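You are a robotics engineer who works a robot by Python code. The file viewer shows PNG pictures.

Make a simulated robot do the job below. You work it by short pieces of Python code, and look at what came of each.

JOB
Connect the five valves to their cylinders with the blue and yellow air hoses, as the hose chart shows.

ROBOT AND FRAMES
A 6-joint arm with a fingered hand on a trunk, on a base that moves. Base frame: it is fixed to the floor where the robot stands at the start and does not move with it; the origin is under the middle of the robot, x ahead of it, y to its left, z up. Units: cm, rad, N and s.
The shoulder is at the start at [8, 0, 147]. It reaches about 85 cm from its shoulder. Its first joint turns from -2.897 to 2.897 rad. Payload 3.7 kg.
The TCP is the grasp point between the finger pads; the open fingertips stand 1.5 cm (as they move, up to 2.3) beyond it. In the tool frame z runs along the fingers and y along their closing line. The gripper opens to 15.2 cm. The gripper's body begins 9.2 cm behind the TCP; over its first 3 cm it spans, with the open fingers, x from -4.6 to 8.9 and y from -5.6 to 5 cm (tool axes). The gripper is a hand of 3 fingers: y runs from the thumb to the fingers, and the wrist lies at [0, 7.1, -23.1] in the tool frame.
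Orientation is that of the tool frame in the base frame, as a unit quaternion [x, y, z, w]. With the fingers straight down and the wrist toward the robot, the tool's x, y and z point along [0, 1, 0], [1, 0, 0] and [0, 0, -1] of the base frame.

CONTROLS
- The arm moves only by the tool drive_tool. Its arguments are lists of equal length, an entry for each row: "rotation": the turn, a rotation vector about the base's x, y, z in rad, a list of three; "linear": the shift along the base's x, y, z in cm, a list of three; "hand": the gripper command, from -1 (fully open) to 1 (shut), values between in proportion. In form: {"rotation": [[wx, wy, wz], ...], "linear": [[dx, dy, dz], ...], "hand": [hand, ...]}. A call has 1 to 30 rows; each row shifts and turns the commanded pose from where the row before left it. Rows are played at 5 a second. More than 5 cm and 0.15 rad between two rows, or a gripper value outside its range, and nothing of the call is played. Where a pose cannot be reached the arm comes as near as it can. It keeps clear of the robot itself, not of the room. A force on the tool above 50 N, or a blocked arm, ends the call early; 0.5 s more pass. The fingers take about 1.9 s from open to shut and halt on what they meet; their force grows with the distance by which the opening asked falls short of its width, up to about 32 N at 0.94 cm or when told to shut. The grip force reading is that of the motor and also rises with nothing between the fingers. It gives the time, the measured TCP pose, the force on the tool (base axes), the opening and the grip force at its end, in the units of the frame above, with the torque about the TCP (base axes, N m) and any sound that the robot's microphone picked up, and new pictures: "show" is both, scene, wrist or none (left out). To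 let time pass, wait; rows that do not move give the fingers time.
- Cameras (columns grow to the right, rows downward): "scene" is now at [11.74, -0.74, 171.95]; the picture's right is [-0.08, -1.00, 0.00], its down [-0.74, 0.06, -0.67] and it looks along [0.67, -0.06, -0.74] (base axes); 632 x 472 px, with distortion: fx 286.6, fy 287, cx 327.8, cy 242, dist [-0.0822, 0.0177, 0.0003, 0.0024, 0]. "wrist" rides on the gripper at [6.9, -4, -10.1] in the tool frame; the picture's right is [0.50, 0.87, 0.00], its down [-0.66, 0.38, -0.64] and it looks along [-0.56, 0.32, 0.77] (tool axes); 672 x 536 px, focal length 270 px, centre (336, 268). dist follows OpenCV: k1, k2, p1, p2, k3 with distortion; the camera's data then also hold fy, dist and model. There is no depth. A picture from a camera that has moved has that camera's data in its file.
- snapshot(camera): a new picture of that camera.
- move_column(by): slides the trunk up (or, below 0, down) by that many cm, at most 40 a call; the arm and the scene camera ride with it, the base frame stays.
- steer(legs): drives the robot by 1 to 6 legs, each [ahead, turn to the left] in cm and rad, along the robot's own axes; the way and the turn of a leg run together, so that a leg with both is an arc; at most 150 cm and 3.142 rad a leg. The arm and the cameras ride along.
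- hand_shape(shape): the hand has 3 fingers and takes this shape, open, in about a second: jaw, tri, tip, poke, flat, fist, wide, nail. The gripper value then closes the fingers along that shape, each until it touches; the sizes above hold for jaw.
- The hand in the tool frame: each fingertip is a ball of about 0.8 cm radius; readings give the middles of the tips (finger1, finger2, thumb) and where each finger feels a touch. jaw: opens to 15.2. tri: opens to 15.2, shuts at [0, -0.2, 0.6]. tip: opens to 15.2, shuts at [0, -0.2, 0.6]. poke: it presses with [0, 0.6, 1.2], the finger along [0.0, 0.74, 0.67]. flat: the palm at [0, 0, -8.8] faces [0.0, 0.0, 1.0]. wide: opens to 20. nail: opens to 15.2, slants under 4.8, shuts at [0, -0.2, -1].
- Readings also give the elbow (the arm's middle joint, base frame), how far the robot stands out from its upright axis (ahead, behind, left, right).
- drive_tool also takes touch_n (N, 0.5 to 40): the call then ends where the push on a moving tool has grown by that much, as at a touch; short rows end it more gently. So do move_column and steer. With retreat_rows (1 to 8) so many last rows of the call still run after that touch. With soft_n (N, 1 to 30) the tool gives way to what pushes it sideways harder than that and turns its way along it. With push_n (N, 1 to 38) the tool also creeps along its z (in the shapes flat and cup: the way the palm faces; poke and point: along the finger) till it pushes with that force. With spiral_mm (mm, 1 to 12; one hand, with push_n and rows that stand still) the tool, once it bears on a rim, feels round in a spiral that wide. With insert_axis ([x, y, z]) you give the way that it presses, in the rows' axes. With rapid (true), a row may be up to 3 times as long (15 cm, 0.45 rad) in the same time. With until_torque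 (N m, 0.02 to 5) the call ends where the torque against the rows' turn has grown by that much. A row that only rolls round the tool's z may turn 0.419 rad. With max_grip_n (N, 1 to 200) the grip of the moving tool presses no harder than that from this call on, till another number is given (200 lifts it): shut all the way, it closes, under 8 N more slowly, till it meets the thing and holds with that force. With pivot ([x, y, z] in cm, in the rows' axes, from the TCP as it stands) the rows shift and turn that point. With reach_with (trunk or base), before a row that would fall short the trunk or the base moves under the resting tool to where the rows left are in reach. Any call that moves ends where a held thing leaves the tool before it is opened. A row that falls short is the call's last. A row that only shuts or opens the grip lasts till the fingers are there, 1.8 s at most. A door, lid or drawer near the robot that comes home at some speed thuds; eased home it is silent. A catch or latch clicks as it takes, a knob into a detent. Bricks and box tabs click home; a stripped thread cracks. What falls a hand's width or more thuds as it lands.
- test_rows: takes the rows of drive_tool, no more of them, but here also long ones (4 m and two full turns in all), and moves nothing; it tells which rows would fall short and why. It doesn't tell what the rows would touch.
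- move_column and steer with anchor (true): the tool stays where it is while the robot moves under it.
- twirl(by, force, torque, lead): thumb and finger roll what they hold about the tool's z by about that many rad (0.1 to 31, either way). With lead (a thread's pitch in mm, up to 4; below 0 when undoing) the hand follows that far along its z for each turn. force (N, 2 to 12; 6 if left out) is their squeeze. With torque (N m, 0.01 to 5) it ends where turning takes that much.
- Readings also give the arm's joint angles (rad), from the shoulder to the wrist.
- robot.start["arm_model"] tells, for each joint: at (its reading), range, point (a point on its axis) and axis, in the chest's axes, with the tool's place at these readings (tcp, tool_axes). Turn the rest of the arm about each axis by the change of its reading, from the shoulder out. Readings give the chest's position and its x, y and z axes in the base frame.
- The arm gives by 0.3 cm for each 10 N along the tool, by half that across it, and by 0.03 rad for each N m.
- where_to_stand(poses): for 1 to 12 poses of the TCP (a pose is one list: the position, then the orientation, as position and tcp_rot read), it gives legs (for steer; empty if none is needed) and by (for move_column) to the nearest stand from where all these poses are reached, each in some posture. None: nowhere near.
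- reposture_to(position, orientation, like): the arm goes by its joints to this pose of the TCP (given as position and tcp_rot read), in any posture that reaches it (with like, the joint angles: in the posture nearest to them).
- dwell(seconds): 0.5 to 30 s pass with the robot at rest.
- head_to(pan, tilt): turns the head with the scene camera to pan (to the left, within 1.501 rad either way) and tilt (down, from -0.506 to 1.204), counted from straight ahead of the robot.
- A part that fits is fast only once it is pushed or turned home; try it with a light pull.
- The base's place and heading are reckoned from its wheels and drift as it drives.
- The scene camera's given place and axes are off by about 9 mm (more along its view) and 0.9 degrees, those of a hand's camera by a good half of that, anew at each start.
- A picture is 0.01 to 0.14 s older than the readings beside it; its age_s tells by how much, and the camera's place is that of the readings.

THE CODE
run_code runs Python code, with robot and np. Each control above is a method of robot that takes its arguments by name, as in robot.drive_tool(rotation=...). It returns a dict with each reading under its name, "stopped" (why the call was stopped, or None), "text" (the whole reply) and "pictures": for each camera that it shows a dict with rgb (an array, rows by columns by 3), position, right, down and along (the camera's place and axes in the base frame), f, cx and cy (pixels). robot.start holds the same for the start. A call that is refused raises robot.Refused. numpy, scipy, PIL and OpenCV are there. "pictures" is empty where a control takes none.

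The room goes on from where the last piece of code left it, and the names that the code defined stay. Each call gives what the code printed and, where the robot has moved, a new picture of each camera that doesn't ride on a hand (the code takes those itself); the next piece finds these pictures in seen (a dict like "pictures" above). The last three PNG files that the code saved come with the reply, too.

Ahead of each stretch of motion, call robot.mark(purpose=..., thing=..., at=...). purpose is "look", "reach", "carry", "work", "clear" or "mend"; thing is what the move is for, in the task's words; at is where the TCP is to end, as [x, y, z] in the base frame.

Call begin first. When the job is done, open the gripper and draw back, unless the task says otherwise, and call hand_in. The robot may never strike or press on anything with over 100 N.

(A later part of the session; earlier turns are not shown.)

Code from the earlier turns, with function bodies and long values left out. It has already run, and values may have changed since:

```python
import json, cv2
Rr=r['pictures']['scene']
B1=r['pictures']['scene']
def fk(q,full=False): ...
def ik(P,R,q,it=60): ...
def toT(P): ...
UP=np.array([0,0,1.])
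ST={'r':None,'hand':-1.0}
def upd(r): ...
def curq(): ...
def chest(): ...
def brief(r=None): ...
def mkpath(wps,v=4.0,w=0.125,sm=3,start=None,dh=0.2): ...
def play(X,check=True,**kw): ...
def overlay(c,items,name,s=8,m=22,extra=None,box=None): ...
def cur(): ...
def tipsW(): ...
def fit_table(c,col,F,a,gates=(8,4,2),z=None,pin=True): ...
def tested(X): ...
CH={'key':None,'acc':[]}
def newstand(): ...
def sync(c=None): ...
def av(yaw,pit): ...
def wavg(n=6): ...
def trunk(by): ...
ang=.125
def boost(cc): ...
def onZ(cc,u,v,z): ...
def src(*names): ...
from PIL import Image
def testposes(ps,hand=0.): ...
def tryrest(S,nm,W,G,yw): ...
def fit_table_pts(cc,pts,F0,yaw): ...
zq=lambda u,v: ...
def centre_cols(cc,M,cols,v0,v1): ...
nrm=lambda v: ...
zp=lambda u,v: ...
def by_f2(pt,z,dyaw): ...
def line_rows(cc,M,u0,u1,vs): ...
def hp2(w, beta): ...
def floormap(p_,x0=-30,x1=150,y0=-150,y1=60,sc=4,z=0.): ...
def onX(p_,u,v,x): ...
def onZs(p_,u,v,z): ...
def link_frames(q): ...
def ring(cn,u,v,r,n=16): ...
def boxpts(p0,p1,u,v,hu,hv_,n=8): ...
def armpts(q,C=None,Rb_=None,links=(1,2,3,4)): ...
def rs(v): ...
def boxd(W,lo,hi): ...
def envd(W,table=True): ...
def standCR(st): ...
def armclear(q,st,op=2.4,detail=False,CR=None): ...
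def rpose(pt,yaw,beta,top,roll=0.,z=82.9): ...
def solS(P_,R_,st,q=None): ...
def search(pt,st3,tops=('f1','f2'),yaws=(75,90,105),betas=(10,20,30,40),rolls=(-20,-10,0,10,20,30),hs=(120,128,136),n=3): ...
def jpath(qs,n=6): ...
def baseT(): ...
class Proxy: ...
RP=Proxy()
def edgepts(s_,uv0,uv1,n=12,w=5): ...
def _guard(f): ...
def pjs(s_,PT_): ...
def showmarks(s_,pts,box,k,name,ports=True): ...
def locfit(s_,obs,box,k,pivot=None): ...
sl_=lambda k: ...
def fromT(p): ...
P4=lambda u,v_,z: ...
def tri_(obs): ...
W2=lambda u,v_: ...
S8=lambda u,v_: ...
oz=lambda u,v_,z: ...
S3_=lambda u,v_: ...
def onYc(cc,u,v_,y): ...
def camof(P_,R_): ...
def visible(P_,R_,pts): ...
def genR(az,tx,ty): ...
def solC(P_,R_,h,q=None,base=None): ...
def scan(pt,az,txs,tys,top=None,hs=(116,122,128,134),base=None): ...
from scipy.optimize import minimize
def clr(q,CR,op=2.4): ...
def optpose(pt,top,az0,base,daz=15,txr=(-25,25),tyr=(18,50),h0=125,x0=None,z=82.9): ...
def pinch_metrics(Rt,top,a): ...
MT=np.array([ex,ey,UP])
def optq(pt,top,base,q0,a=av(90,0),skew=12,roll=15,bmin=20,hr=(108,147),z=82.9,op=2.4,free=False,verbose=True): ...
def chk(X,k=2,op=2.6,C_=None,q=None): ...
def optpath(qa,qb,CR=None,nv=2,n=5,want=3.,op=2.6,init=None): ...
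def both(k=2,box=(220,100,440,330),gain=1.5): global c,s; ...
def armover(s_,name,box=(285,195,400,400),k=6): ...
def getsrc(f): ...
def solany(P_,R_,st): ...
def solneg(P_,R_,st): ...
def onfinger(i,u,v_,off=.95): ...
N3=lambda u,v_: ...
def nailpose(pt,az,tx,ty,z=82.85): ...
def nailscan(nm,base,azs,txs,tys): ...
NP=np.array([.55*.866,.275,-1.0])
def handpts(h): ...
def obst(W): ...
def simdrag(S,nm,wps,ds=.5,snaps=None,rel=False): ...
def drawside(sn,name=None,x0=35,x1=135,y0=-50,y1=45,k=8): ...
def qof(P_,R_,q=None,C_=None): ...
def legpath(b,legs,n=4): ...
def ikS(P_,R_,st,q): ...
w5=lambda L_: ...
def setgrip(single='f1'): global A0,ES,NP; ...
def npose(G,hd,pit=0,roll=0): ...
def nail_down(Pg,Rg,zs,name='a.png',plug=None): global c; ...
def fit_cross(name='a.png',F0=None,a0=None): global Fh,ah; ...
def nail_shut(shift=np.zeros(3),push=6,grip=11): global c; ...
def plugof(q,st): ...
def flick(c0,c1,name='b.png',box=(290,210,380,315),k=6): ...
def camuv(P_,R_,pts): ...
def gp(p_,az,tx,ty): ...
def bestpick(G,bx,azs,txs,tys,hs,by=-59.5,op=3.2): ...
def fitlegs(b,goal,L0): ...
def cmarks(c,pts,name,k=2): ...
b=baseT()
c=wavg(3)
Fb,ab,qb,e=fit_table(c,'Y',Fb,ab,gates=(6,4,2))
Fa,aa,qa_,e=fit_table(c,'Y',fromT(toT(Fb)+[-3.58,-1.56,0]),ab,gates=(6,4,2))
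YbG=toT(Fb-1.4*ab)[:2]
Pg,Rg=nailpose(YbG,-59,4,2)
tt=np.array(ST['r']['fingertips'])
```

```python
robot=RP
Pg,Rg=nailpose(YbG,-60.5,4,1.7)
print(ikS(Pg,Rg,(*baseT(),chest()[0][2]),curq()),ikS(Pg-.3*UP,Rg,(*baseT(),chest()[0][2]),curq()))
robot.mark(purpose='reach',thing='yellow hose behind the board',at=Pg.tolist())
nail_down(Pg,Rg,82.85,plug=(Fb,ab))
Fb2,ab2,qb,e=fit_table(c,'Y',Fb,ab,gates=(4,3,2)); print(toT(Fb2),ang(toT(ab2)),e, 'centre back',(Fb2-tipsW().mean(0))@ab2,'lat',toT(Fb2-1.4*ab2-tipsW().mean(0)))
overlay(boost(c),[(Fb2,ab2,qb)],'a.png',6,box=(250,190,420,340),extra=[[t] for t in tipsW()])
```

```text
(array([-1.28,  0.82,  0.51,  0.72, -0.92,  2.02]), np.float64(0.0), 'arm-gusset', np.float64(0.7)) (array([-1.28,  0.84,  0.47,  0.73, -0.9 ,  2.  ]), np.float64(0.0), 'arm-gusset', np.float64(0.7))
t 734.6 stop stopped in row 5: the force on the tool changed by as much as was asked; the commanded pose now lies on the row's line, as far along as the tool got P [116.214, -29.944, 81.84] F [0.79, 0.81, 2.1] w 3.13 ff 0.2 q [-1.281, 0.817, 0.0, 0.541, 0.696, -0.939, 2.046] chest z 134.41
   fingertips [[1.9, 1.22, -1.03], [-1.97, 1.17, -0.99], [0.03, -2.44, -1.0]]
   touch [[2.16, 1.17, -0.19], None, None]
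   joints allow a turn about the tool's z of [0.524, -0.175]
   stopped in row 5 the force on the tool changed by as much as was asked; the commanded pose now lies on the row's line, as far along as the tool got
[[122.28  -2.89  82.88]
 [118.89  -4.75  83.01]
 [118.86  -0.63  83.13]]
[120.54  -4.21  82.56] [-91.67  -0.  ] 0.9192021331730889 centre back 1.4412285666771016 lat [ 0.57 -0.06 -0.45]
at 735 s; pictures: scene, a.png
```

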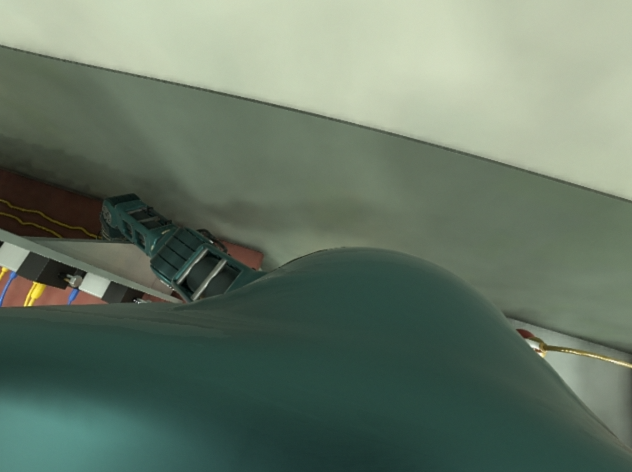

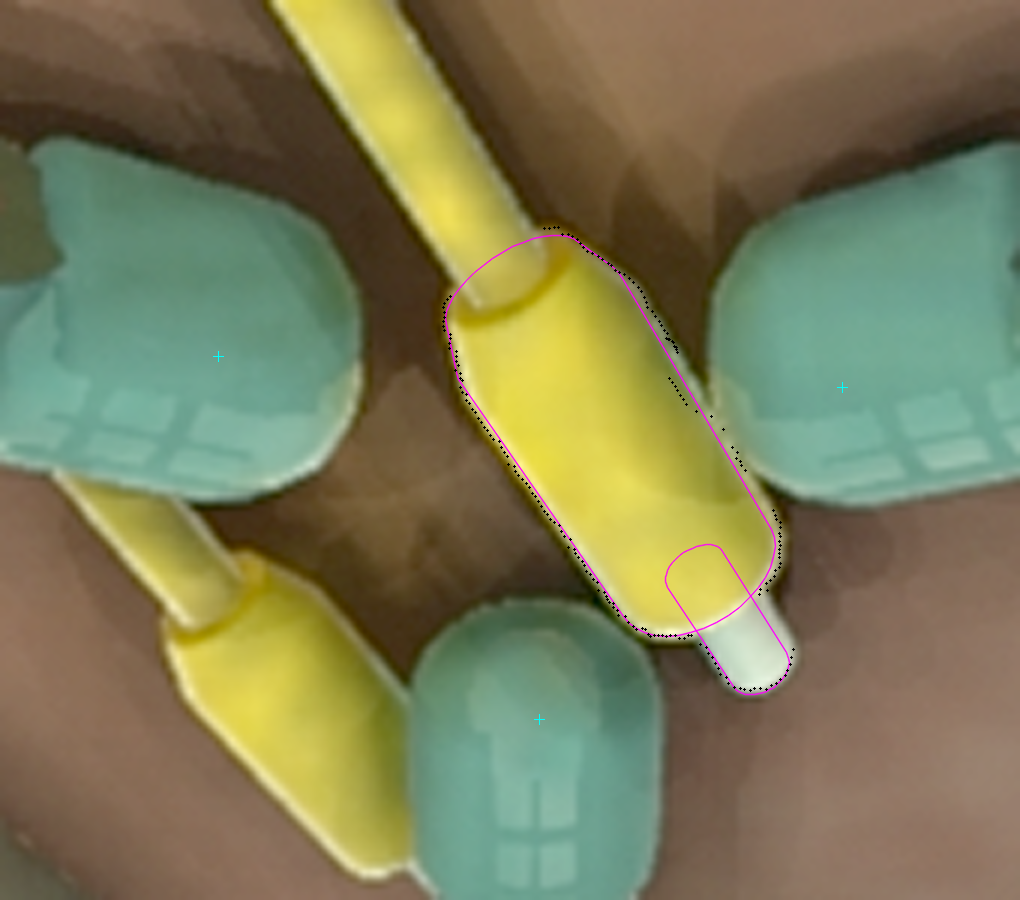

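```python
robot=RP
robot.mark(purpose='reach',thing='yellow hose behind the board',at=cur()[0].tolist())
nail_shut(push=6,grip=10)
```

```text
t 736.3 stop None P [116.176, -30.115, 81.72] F [1.9, 0.23, 3.0] w 1.96 ff 4.9 q [-1.279, 0.826, 0.0, 0.517, 0.709, -0.929, 2.03] chest z 134.4
   mean force [0.87, -0.02, 3.83]
   fingertips [[1.5, 0.85, -1.24], [-1.42, 0.84, -0.95], [-0.01, -1.67, -1.11]]
   touch [[1.21, 0.81, -0.9], [-0.81, 0.99, -1.06], [0.51, -1.22, -1.16]]
   joints allow a turn about the tool's z of [0.524, 0.0]
t 737.0 stop None P [116.166, -30.125, 81.71] F [0.89, 0.41, 3.1] w 1.86 ff 10.4 q [-1.279, 0.826, 0.0, 0.517, 0.709, -0.929, 2.03] chest z 134.41
   mean force [0.75, 0.13, 3.04]
   fingertips [[1.5, 0.85, -1.24], [-1.26, 0.68, -1.06], [0.03, -1.55, -1.11]]
   touch [[1.23, 0.68, -0.88], [-0.69, 1.0, -1.13], [0.44, -1.03, -1.02]]
   joints allow a turn about the tool's z of [0.524, 0.0]
[[121.78  -2.77  82.98]
 [119.29  -3.98  82.94]
 [119.32  -1.4   83.05]]
pitch in hand -1.4 axis below tips [ 0.14 -0.01 -0.02] back [1.21 0.05 2.63] touch dz [0.36, -0.07, 0.09] 123 32
at 737 s; pictures: scene, a.png
```

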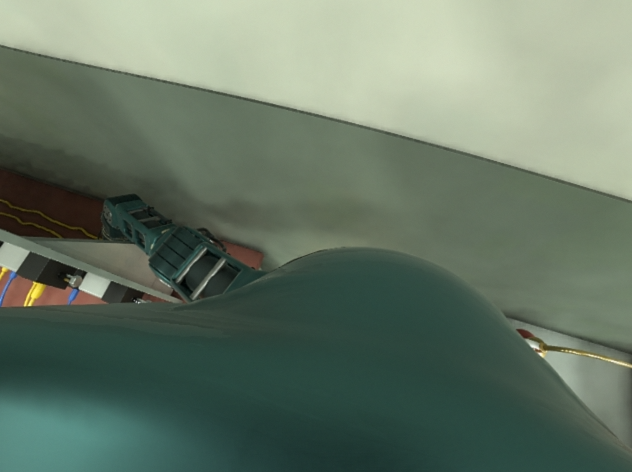

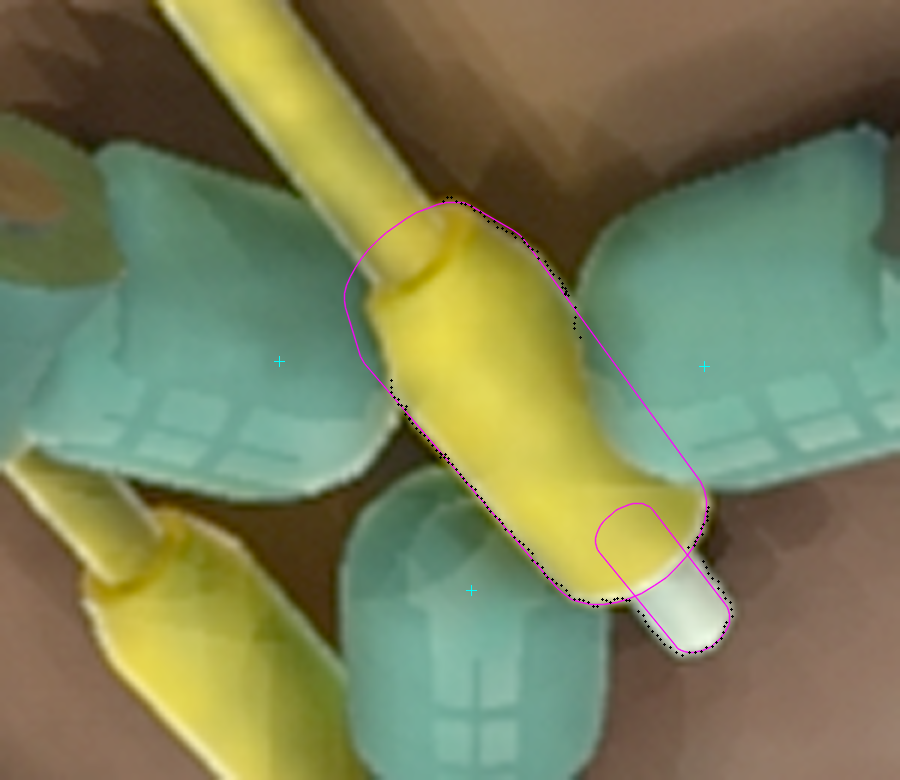

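```python
robot=RP
c_pick=c
b=baseT(); H_OUT=147.
CR=standCR((*b,H_OUT))
def kinT(q_,CR):
    P_,R_=fk(q_); Rt=MT@CR[1]@R_; return toT(CR[0]+CR[1]@(P_+R_@NP)),Rt@A0,Rt
def optat(y_,q0,hd,CR,want=1.8,zw=.06,xt=None,zt=None,pt=20):
    def cost(v):
        G,a_,Rt=kinT(v,CR); h_,p_=ang(a_); dh=(h_-hd+180)%360-180
        return (zw*(G[2]-82) if zt is None else ((G[2]-zt)/3)**2)+(dh/25)**2+((p_-pt)/25)**2+(0 if xt is None else ((G[0]-xt)/2)**2)
    o=minimize(cost,q0,method='SLSQP',bounds=[(-2.2,-.2),(-.3,2.0),(.5,2.5),(-1.5,1.5),(-1.94,-.25),(-2.92,2.92)],constraints=[dict(type='eq',fun=lambda v:kinT(v,CR)[0][1]-y_),dict(type='ineq',fun=lambda v:np.array(list(clr(v,CR,2.).values()))-want)],options=dict(maxiter=40,eps=2e-3,ftol=.003))
    cl=clr(o.x,CR,2.); print(y_,o.x.round(2),plugof(o.x,(*b,H_OUT)),{k:round(float(v),1) for k,v in cl.items() if v<want+.3}); return o.x
q_=curq(); QO=[q_]
for y_,hd in [(-6,-92),(-10,-92),(-14,-92),(-18,-95),(-23,-100),(-28,-110)]:
    q_=optat(y_,q_,hd,CR); QO.append(q_)
```

```text
-6 [-1.35  0.89  0.5   0.37 -1.05  2.49] (array([119.7,  -6. ,  96.9]), array([-101.,   14.]), np.float64(2.0)) {'hand-board': 1.8, 'hand-gusset': 1.8}
-10 [-1.28  0.84  0.9   0.38 -1.6   2.36] (array([123.3, -10. , 104.9]), array([-87.,  21.]), np.float64(1.0)) {'arm-wall': 1.8, 'hand-gusset': 1.8, 'hand-wall': 1.8}
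-14 [-1.31  0.66  1.24  0.22 -1.7   2.46] (array([123.8, -14. , 104.3]), array([-94.,  21.]), np.float64(10.0)) {'hand-gusset': 1.8, 'hand-wall': 1.8}
-18 [-1.29  0.53  1.58  0.19 -1.84  2.54] (array([123.9, -18. , 106.6]), array([-100.,   18.]), np.float64(12.0)) {'hand-gusset': 1.8, 'hand-wall': 1.8}
-23 [-1.29  0.34  1.72  0.08 -1.76  2.57] (array([124.3, -23. , 102.6]), array([-107.,   17.]), np.float64(17.0)) {'hand-gusset': 1.8, 'hand-wall': 1.8}
-28 [-1.22  0.25  0.9   0.23 -0.85  2.44] (array([122.8, -28. ,  77.8]), array([-110.,   16.]), np.float64(11.0)) {'hand-wall': 1.8, 'cam-table': 1.8}
at 737 s; pictures: none, as the robot has not moved
```

```python
robot=RP
qe=optat(-28.5,np.array([-1.25,.15,1.9,.05,-1.6,2.7]),-120,CR,want=3.,xt=120,zt=98,pt=10)
QX=[curq(),np.array([-1.29,.88,.56,.5,-1.2,2.2]),np.array([-1.28,.84,.94,.38,-1.6,2.36]),np.array([-1.30,.54,1.60,.17,-1.82,2.54]),np.array([-1.30,.33,1.76,.06,-1.74,2.6]),qe]
for qa_,qb_ in zip(QX[:-1],QX[1:]):
    for t in (0,.33,.67):
        q_=qa_*(1-t)+qb_*t; cl=clr(q_,CR,2.); k=min(cl,key=cl.get); print(plugof(q_,(*b,H_OUT)),k,round(cl[k],1))
ims=[]
for S_ in (Rr,B1):
    im=S_['rgb'].copy()
    for cx_ in (5,25,45):
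        P_=np.array([[cx_+27*np.cos(t),-63.7+27*np.sin(t),0] for t in np.linspace(0,6.28,40)]); ok=(fromT(P_)-S_['position'])@S_['along']>10
        for u,v in pjs(S_,P_)[ok]: cv2.circle(im,(int(u),int(v)),1,(255,0,255),-1)
    ims.append(im)
Image.fromarray(np.hstack(ims)).save('a.png')
```

```text
-28.5 [-1.25  0.01  2.    0.17 -1.49  2.8 ] (array([120. , -28.5,  98. ]), array([-119.,    7.]), np.float64(6.0)) {'hand-wall': 3.1}
(array([120.6,  -2.8,  95.5]), array([-91.,  -1.]), np.float64(-4.0)) arm-wall 2.2
(array([120.7,  -3.8,  96.3]), array([-89.,   3.]), np.float64(-3.0)) arm-wall 2.2
(array([121. ,  -5. ,  97.2]), array([-88.,   7.]), np.float64(-2.0)) hand-gusset 1.4
(array([121.5,  -6.3,  98.3]), array([-87.,  12.]), np.float64(-1.0)) hand-gusset 0.4
(array([122. ,  -6.8, 100.7]), array([-86.,  14.]), np.float64(-1.0)) hand-gusset 0.1
(array([122.7,  -7.7, 103.3]), array([-86.,  16.]), np.float64(1.0)) hand-gusset 0.7
(array([123.4,  -9. , 105.9]), array([-87.,  19.]), np.float64(2.0)) hand-wall 1.8
(array([123.9, -11. , 106.3]), array([-91.,  18.]), np.float64(6.0)) hand-wall 1.5
(array([124.1, -13.7, 106.9]), array([-96.,  17.]), np.float64(10.0)) hand-wall 1.5
(array([124.1, -16.9, 107.7]), array([-101.,   15.]), np.float64(13.0)) hand-wall 1.7
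(array([124.1, -18.7, 106. ]), array([-103.,   15.]), np.float64(15.0)) hand-wall 1.8
(array([124.1, -20.6, 104.4]), array([-106.,   15.]), np.float64(16.0)) hand-gusset 1.7
(array([124.2, -22.6, 103. ]), array([-109.,   14.]), np.float64(18.0)) hand-wall 1.8
(array([123. , -24.5, 100.9]), array([-112.,   11.]), np.float64(14.0)) hand-wall 2.0
(array([121.5, -26.5,  99.2]), array([-115.,    9.]), np.float64(10.0)) hand-wall 2.5
at 737 s; pictures: a.png
```

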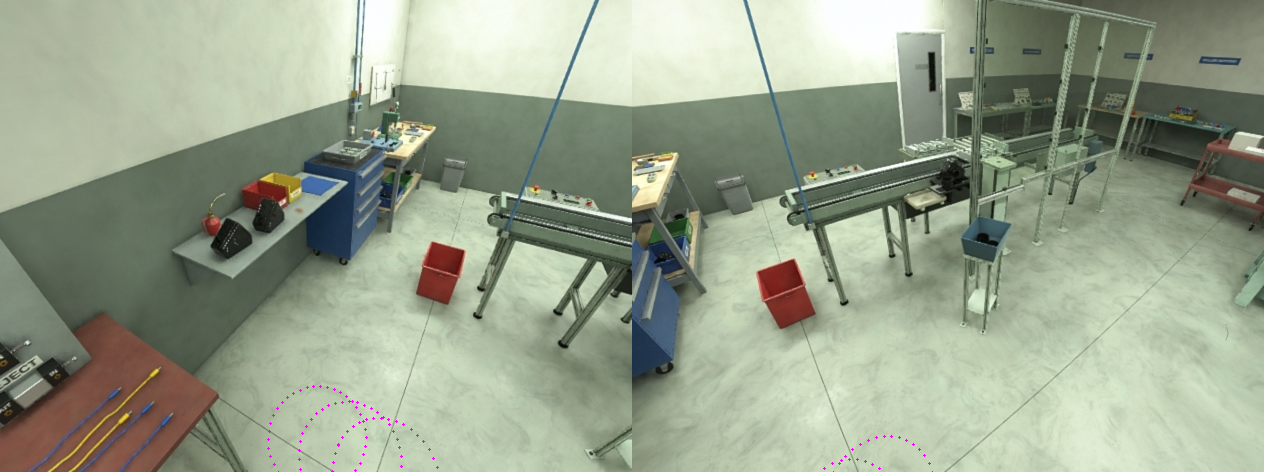

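```python
robot=RP
QX[2]=np.array([-1.29,.83,1.10,.33,-1.66,2.43]); QX[3]=np.array([-1.305,.55,1.65,.16,-1.83,2.58]); QX[4]=np.array([-1.31,.33,1.83,.06,-1.76,2.64])
Q=optpath(QX[0],QX[2],CR,nv=1,n=5,want=2.4,op=2.)
QX[1]=Q[1]
for qa_,qb_ in zip(QX[:-1],QX[1:]):
    for t in (0,.33,.67):
        q_=qa_*(1-t)+qb_*t; cl=clr(q_,CR,2.); k=min(cl,key=cl.get); print(plugof(q_,(*b,H_OUT)),k,round(cl[k],1))
```

```text
[[-1.28  0.83  0.52  0.71 -0.93  2.03]
 [-1.31  0.85  0.83  0.57 -1.26  2.23]
 [-1.29  0.83  1.1   0.33 -1.66  2.43]]
[2.3 2.5 2.7 2.7 2.6 3.2 2.6 2.3 2.1]
(array([120.6,  -2.8,  95.5]), array([-91.,  -1.]), np.float64(-4.0)) arm-wall 2.2
(array([120.2,  -1.9,  98.5]), array([-88.,  -1.]), np.float64(-4.0)) arm-wall 2.4
(array([120. ,  -1.5, 101.6]), array([-86.,  -0.]), np.float64(-3.0)) arm-wall 2.8
(array([119.9,  -1.5, 104.5]), array([-85.,   1.]), np.float64(-2.0)) hand-board 2.6
(array([121.2,  -3.5, 106. ]), array([-86.,   6.]), np.float64(0.0)) hand-gusset 2.9
(array([122.6,  -5.8, 107.6]), array([-88.,  11.]), np.float64(3.0)) hand-gusset 2.3
(array([124. ,  -8.3, 109.4]), array([-91.,  15.]), np.float64(6.0)) hand-wall 1.4
(array([124.1, -10.5, 109.2]), array([-95.,  15.]), np.float64(8.0)) hand-wall 1.4
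(array([124.1, -13.3, 109.2]), array([-98.,  14.]), np.float64(11.0)) hand-wall 1.6
(array([123.9, -16.3, 109.4]), array([-103.,   13.]), np.float64(13.0)) hand-wall 1.9
(array([123.8, -18.2, 107.7]), array([-105.,   12.]), np.float64(14.0)) hand-wall 2.1
(array([123.7, -20.2, 106.1]), array([-107.,   12.]), np.float64(16.0)) hand-gusset 2.1
(array([123.6, -22.2, 104.7]), array([-110.,   11.]), np.float64(17.0)) hand-gusset 1.9
(array([122.6, -24.2, 102.1]), array([-112.,   10.]), np.float64(13.0)) hand-wall 2.3
(array([121.4, -26.4,  99.8]), array([-115.,    8.]), np.float64(9.0)) hand-wall 2.6
at 737 s; pictures: none, as the robot has not moved
```

```python
robot=RP
QX[2]=np.array([-1.3,.83,1.10,.33,-1.64,2.43])
robot.mark(purpose='carry',thing='yellow hose',at=fromT(np.array([120,-28.5,97.])).tolist())
r=trunk(H_OUT-chest()[0][2])
c=wavg(3); fit_cross('a.png'); flick(c_pick,c)
```

```text
t 739.2 stop None P [116.125, -30.066, 94.22] F [0.11, -0.8, -0.3] w 1.76 ff 9.9 q [-1.279, 0.824, 0.0, 0.52, 0.709, -0.93, 2.032] chest z 146.8
   fingertips [[1.46, 0.89, -1.03], [-1.26, 0.68, -1.06], [-0.01, -1.46, -1.2]]
   touch [[0.99, 0.54, -0.95], [-0.65, 1.02, -1.13], [0.41, -1.04, -1.11]]
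pitch in hand -1.6 axis below tips [0.01 0.07 0.15] back [1.16 0.1  2.57] touch dz [0.08, -0.07, 0.09] 117 32
at 739 s; pictures: scene, a.png, b.png
```

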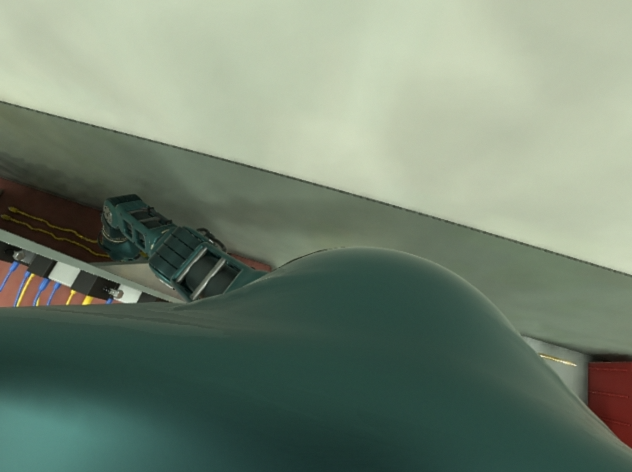

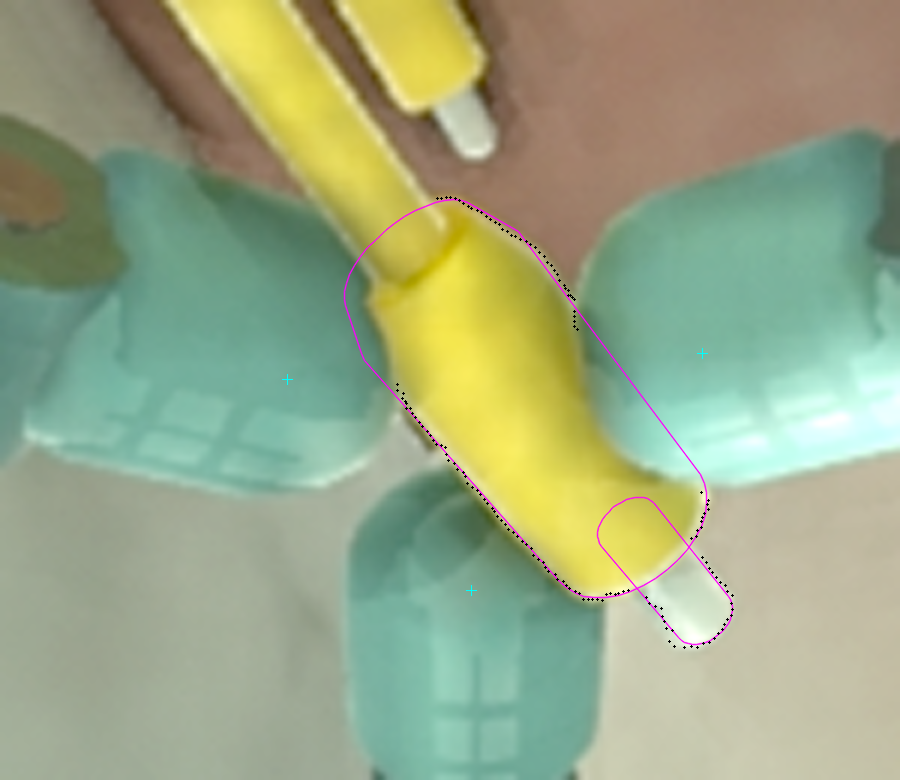

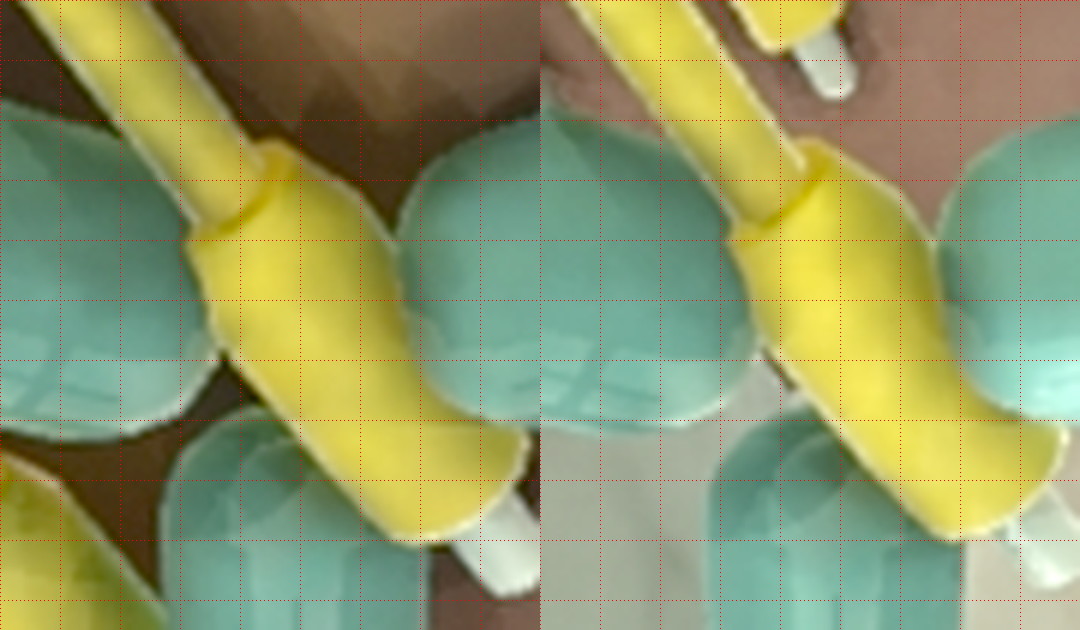

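```python
robot=RP
X=mkpath([(P_,R_,None) for P_,R_ in jpath([curq()]+QX[1:],4)],v=2.6,w=.1)
qs=chk(X,3,2.)
assert min(min(clr(q_,chest(),2.).values()) for q_ in qs)>1.2
r=play(tested(X)); brief()
both(); fit_cross('c.png'); flick(c_pick,c)
```

```text
0 [-1.28  0.83  0.51  0.71 -0.93  2.03] 0.0 [119.9  -2.7  94.2] arm-wall 2.2
3 [-1.3   0.83  0.71  0.62 -1.12  2.15] 0.0 [119.5  -1.7  99.3] arm-wall 2.7
6 [-1.31  0.84  0.96  0.46 -1.43  2.32] 0.0 [120.9  -4.1 105.3] hand-gusset 2.6
9 [-1.3   0.73  1.29  0.28 -1.71  2.48] 0.0 [123.3 -10.4 108. ] hand-wall 1.8
12 [-1.31  0.5   1.69  0.14 -1.81  2.59] 0.0 [123.5 -17.7 106.7] hand-wall 2.1
15 [-1.3   0.27  1.87  0.09 -1.71  2.67] 0.0 [122.5 -23.4 101.8] hand-gusset 1.8
18 [-1.25  0.04  1.98  0.16 -1.52  2.79] 0.0 [119.9 -27.8  97.3] hand-wall 3.0
19 [-1.25  0.01  2.    0.17 -1.49  2.8 ] 0.0 [119.5 -28.4  96.8] hand-wall 3.1
t 743.5 stop None P [109.811, -54.988, 96.68] F [-0.01, 0.4, 0.0] w 1.77 ff 10.4 q [-1.246, 0.003, 0.0, 2.004, 0.166, -1.484, 2.806] chest z 146.8
   fingertips [[1.58, 0.94, -1.21], [-1.26, 0.68, -1.06], [-0.02, -1.59, -1.12]]
   touch [[1.03, 0.65, -0.95], [-0.68, 1.02, -0.94], [0.41, -1.11, -1.13]]
   joints allow a turn about the tool's z of [0.175, -1.047]
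pitch in hand -3.2 axis below tips [ 0.09  0.   -0.08] back [1.08 0.01 2.6 ] touch dz [0.26, 0.12, -0.01] 83 31
at 744 s; pictures: scene, a.png, c.png, b.png
```

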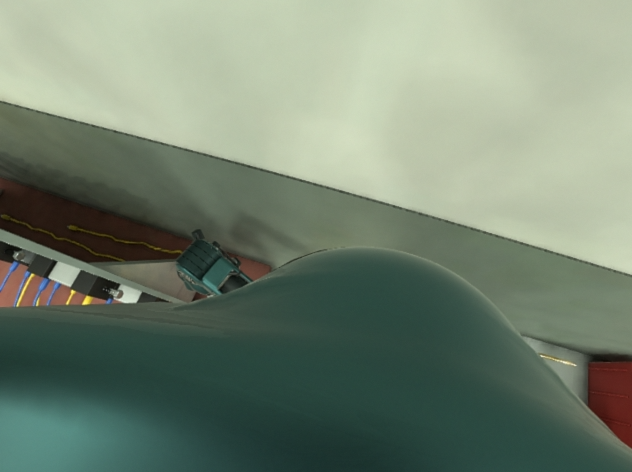

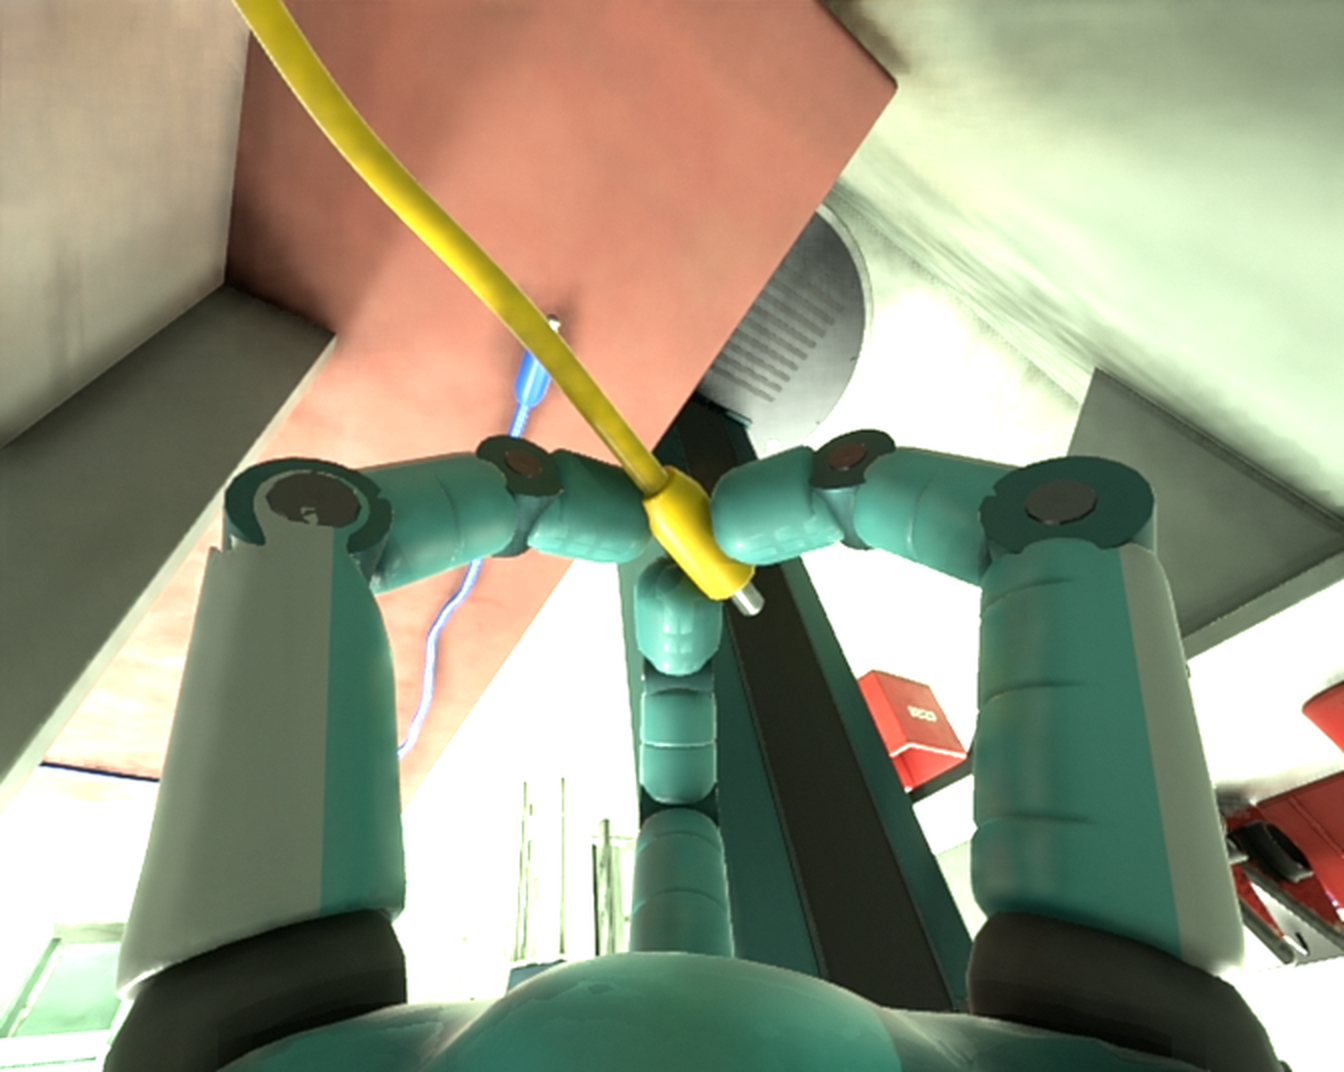

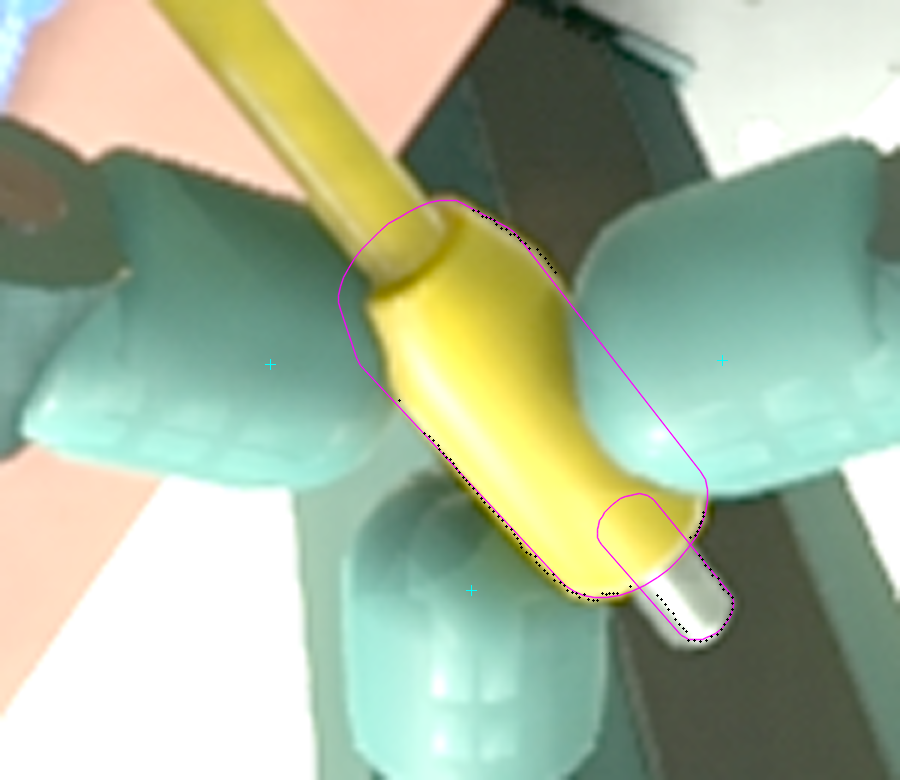

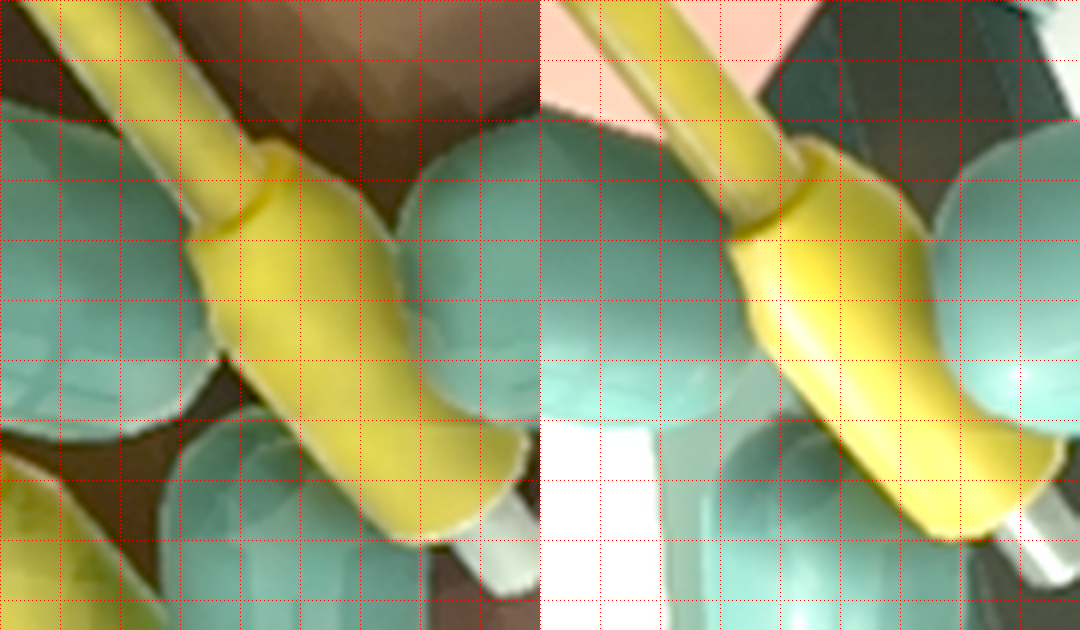

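```python
robot=RP
c_old=c
b=baseT(); LEGS=[[-6,0],[-17.6,.275],[-12,-.27]]
qq_=curq(); P,R=cur()
for bb in legpath(b,LEGS,2):
    o=ikS(P,R,(*bb,chest()[0][2]),qq_); qq_=o[0]; print(bb.round(1),o)
    assert o[1]<.1
r=upd(robot.steer(legs=LEGS,anchor=True)); newstand(); brief(); print(baseT())
both(box=(130,100,350,330)); fit_cross('c.png'); flick(c_old,c)
```

```text
[ 98.7 -59.3  -0.3] (array([-1.15,  0.03,  1.97,  0.21, -1.49,  2.72]), np.float64(0.0), 'hand-wall', np.float64(3.1))
[ 95.7 -59.3  -0.3] (array([-1.06,  0.07,  1.92,  0.25, -1.51,  2.64]), np.float64(0.0), 'hand-wall', np.float64(3.1))
[ 87.  -59.8   7.6] (array([-0.7 ,  0.21,  1.75,  0.35, -1.53,  2.43]), np.float64(0.0), 'hand-wall', np.float64(3.1))
[ 78.4 -61.6  15.4] (array([-0.42,  0.41,  1.44,  0.41, -1.48,  2.27]), np.float64(0.0), 'hand-wall', np.float64(3.1))
[ 72.5 -62.8   7.7] (array([-0.52,  0.61,  1.09,  0.43, -1.36,  2.17]), np.float64(0.0), 'hand-wall', np.float64(3.1))
[ 66.5 -63.2  -0. ] (array([-0.61,  0.92,  0.46,  0.5 , -1.09,  1.98]), np.float64(0.0), 'hand-wall', np.float64(3.1))
t 752.5 stop None P [109.741, -55.039, 96.75] F [0.59, 0.41, -0.1] w 1.7 ff 10.4 q [-0.616, 0.908, 0.0, 0.489, 0.489, -1.112, 1.991] chest z 146.83
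   fingertips [[1.55, 0.91, -1.12], [-1.27, 0.67, -1.14], [-0.02, -1.59, -1.12]]
   touch [[1.01, 0.5, -0.97], [-0.69, 1.05, -1.09], [0.39, -1.04, -1.12]]
[ 66.18 -63.14  -0.04]
pitch in hand -3.1 axis below tips [0.3  0.39 0.23] back [1.33 0.25 2.83] touch dz [0.15, 0.05, 0.0] 95 25
at 752 s; pictures: scene, a.png, c.png, b.png
```

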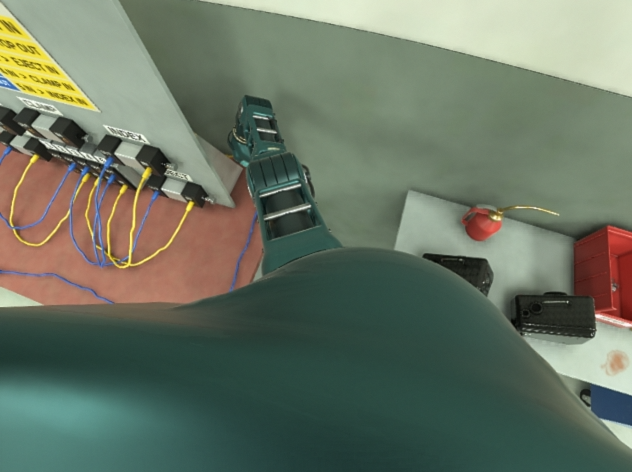

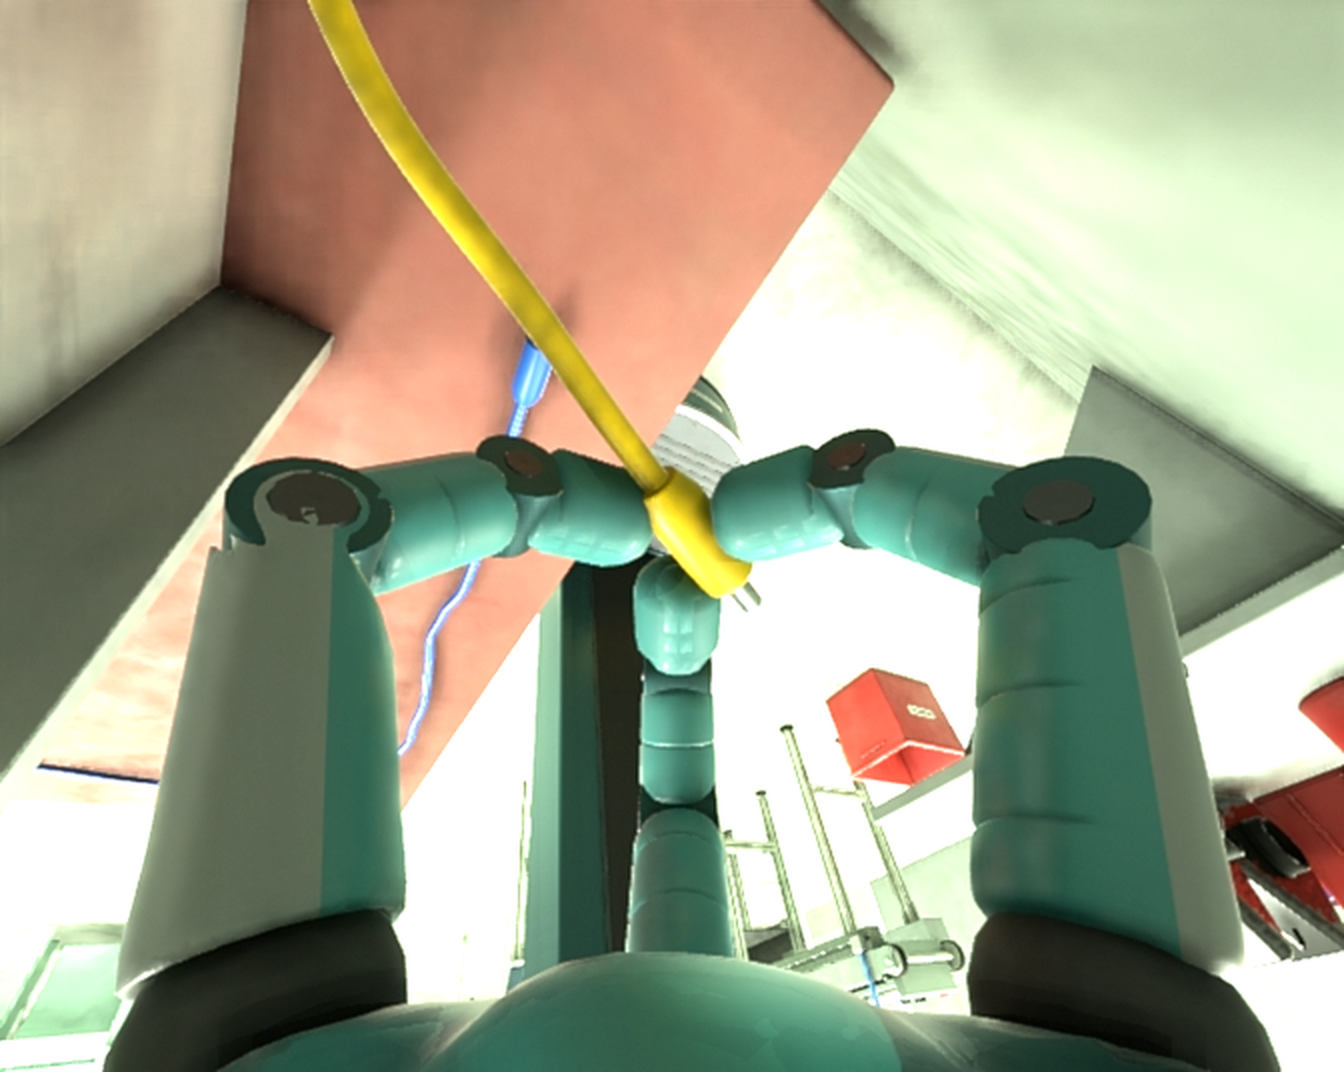

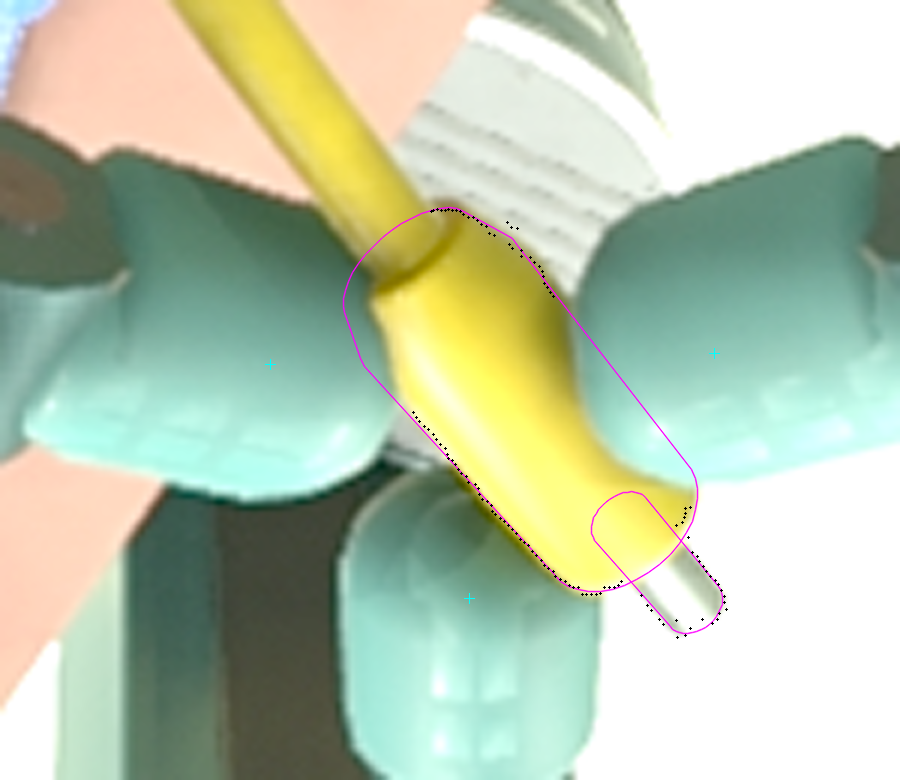

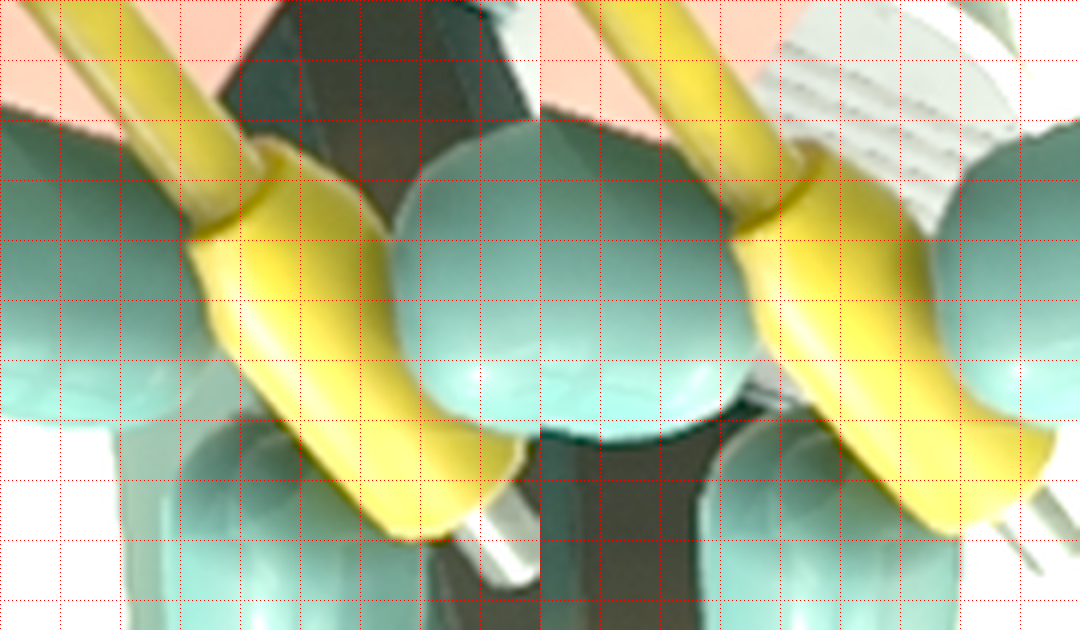

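```python
robot=RP
def optG(G0,hd,pt,q0,st,want=2.5,rl=0,q6m=2.9):
    CR=standCR(st)
    def cost(v):
        G,a_,Rt=kinT(v,CR); h_,p_=ang(a_); dh=(h_-hd+180)%360-180; u=UP-a_*a_[2]; u/=np.linalg.norm(u); ut=-Rt[:,2]; ro=np.degrees(np.arctan2(np.cross(u,ut)@a_,u@ut))
        return (dh/20)**2+((p_-pt)/12)**2+((ro-rl)/30)**2
    o=minimize(cost,q0,method='SLSQP',bounds=[(-2.2,2.2),(-.3,2.0),(.5,2.5),(-1.5,1.5),(-1.94,-.25),(-q6m,q6m)],constraints=[dict(type='eq',fun=lambda v:kinT(v,CR)[0]-G0),dict(type='ineq',fun=lambda v:np.array(list(clr(v,CR,2.).values()))-want)],options=dict(maxiter=40,eps=2e-3,ftol=.003))
    cl=clr(o.x,CR,2.); k=min(cl,key=cl.get); print(o.x.round(2),plugof(o.x,st),k,round(cl[k],1)); return o.x
st=(*baseT(),chest()[0][2]); q_=curq(); QD=[q_]
for G_,hd,pt in [((112,-29,97.5),-138,8),((104,-26.5,97),-155,12),((99,-22.5,96),-165,15)]:
    q_=optG(np.array(G_,float),hd,pt,q_,st); QD.append(q_)
X=mkpath([(P_,R_,None) for P_,R_ in jpath(QD,3)],v=2.2,w=.1)
qs=chk(X,2,2.)
```

```text
[-0.67  0.58  1.12  0.38 -1.26  2.55] (array([112. , -29. ,  97.5]), array([-138.,    8.]), np.float64(0.0)) hand-board 3.1
[-0.82  0.47  1.31  0.26 -1.29  2.9 ] (array([104. , -26.5,  97. ]), array([-147.,   12.]), np.float64(-2.0)) hand-cyl 3.4
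[-0.7   0.24  1.37  0.87 -0.87  2.9 ] (array([ 99. , -22.5,  96. ]), array([-155.,   10.]), np.float64(-40.0)) hand-cyl 2.5
0 [-0.62  0.9   0.5   0.49 -1.11  1.99] 0.0 [119.5 -28.6  96.8] hand-wall 3.2
2 [-0.63  0.8   0.69  0.46 -1.17  2.15] 0.0 [117.6 -28.5  96.5] hand-wall 4.2
4 [-0.66  0.64  1.    0.4  -1.23  2.44] 0.0 [113.7 -28.6  96.4] hand-board 3.6
6 [-0.72  0.54  1.18  0.34 -1.27  2.66] 0.0 [109.6 -27.9  96.3] hand-board 2.2
8 [-0.79  0.49  1.27  0.29 -1.28  2.83] 0.0 [105.6 -26.6  96.1] hand-board 2.2
10 [-0.8   0.42  1.32  0.37 -1.21  2.91] 0.0 [102.8 -25.2  95.3] hand-cyl 3.0
12 [-0.76  0.36  1.34  0.54 -1.1   2.91] 0.0 [101.1 -23.7  94.8] hand-cyl 2.4
14 [-0.73  0.3   1.36  0.71 -0.99  2.91] 0.0 [ 99.9 -22.5  95. ] hand-cyl 2.3
16 [-0.71  0.25  1.37  0.84 -0.89  2.9 ] 0.0 [ 99.2 -21.8  95.5] hand-cyl 2.6
17 [-0.7   0.24  1.37  0.87 -0.87  2.9 ] 0.0 [ 99.  -21.7  95.6] hand-cyl 2.6
at 752 s; pictures: none, as the robot has not moved
```

```python
robot=RP
q1_=optG(np.array([112,-30,97.5]),-136,8,QD[1],st,want=3.2); q2_=optG(np.array([104,-26,97]),-155,12,QD[2],st,want=3.)
X=mkpath([(P_,R_,None) for P_,R_ in jpath([curq(),q1_,q2_],3)],v=2.2,w=.1)
qs=chk(X,2,2.)
robot.mark(purpose='carry',thing='yellow hose',at=fromT(np.array([50,-15,77.])).tolist())
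r=play(tested(X)); brief()
c_old=c
r=upd(robot.steer(legs=[[-24,0]])); newstand(); brief(); print(baseT())
both(box=(100,100,350,330)); print(plugof(curq(),(*baseT(),chest()[0][2]))); flick(c_old,c,'c.png')
```

```text
[-0.65  0.56  1.16  0.4  -1.29  2.5 ] (array([112. , -30. ,  97.5]), array([-136.,    8.]), np.float64(0.0)) hand-board 3.9
[-0.81  0.47  1.3   0.29 -1.27  2.9 ] (array([104., -26.,  97.]), array([-147.,   12.]), np.float64(-4.0)) hand-cyl 3.0
0 [-0.62  0.9   0.5   0.49 -1.11  1.99] 0.0 [119.5 -28.6  96.8] hand-wall 3.2
2 [-0.63  0.79  0.72  0.46 -1.18  2.15] 0.0 [117.5 -28.7  96.4] hand-wall 4.3
4 [-0.65  0.62  1.04  0.41 -1.26  2.41] 0.0 [113.5 -29.3  96.4] hand-board 4.1
6 [-0.7   0.53  1.2   0.37 -1.28  2.62] 0.0 [109.7 -28.6  96.3] hand-board 2.8
8 [-0.77  0.49  1.27  0.32 -1.27  2.81] 0.0 [105.9 -26.6  96.1] hand-board 2.0
10 [-0.81  0.47  1.3   0.29 -1.27  2.9 ] 0.0 [104.1 -25.7  96.1] hand-board 2.8
10 [-0.81  0.47  1.3   0.29 -1.27  2.9 ] 0.0 [104.1 -25.7  96.1] hand-board 2.8
t 755.0 stop None P [95.411, -48.783, 95.98] F [0.01, -0.8, 0.2] w 1.7 ff 10.1 q [-0.806, 0.466, 0.0, 1.295, 0.3, -1.262, 2.894] chest z 146.83
   fingertips [[1.55, 0.91, -1.12], [-1.14, 0.74, -1.08], [-0.02, -1.59, -1.12]]
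   touch [[0.92, 0.64, -0.93], [-0.69, 1.02, -1.03], [0.45, -1.13, -0.91]]
   joints allow a turn about the tool's z of [0.0, -1.396]
t 757.3 stop None P [72.581, -43.359, 96.06] F [-0.79, -0.81, 0.2] w 1.75 ff 10.2 q [-0.806, 0.468, 0.0, 1.295, 0.3, -1.264, 2.894] chest z 146.7
   fingertips [[1.45, 0.92, -1.14], [-1.14, 0.74, -1.08], [-0.06, -1.48, -1.1]]
   touch [[1.05, 0.64, -0.93], [-0.66, 1.0, -1.01], [0.39, -1.12, -1.07]]
[ 42.83 -63.3   -0.1 ]
(array([ 80.7, -26.2,  96.8]), array([-147.,   12.]), np.float64(-4.0))
at 757 s; pictures: scene, a.png, b.png, c.png
```

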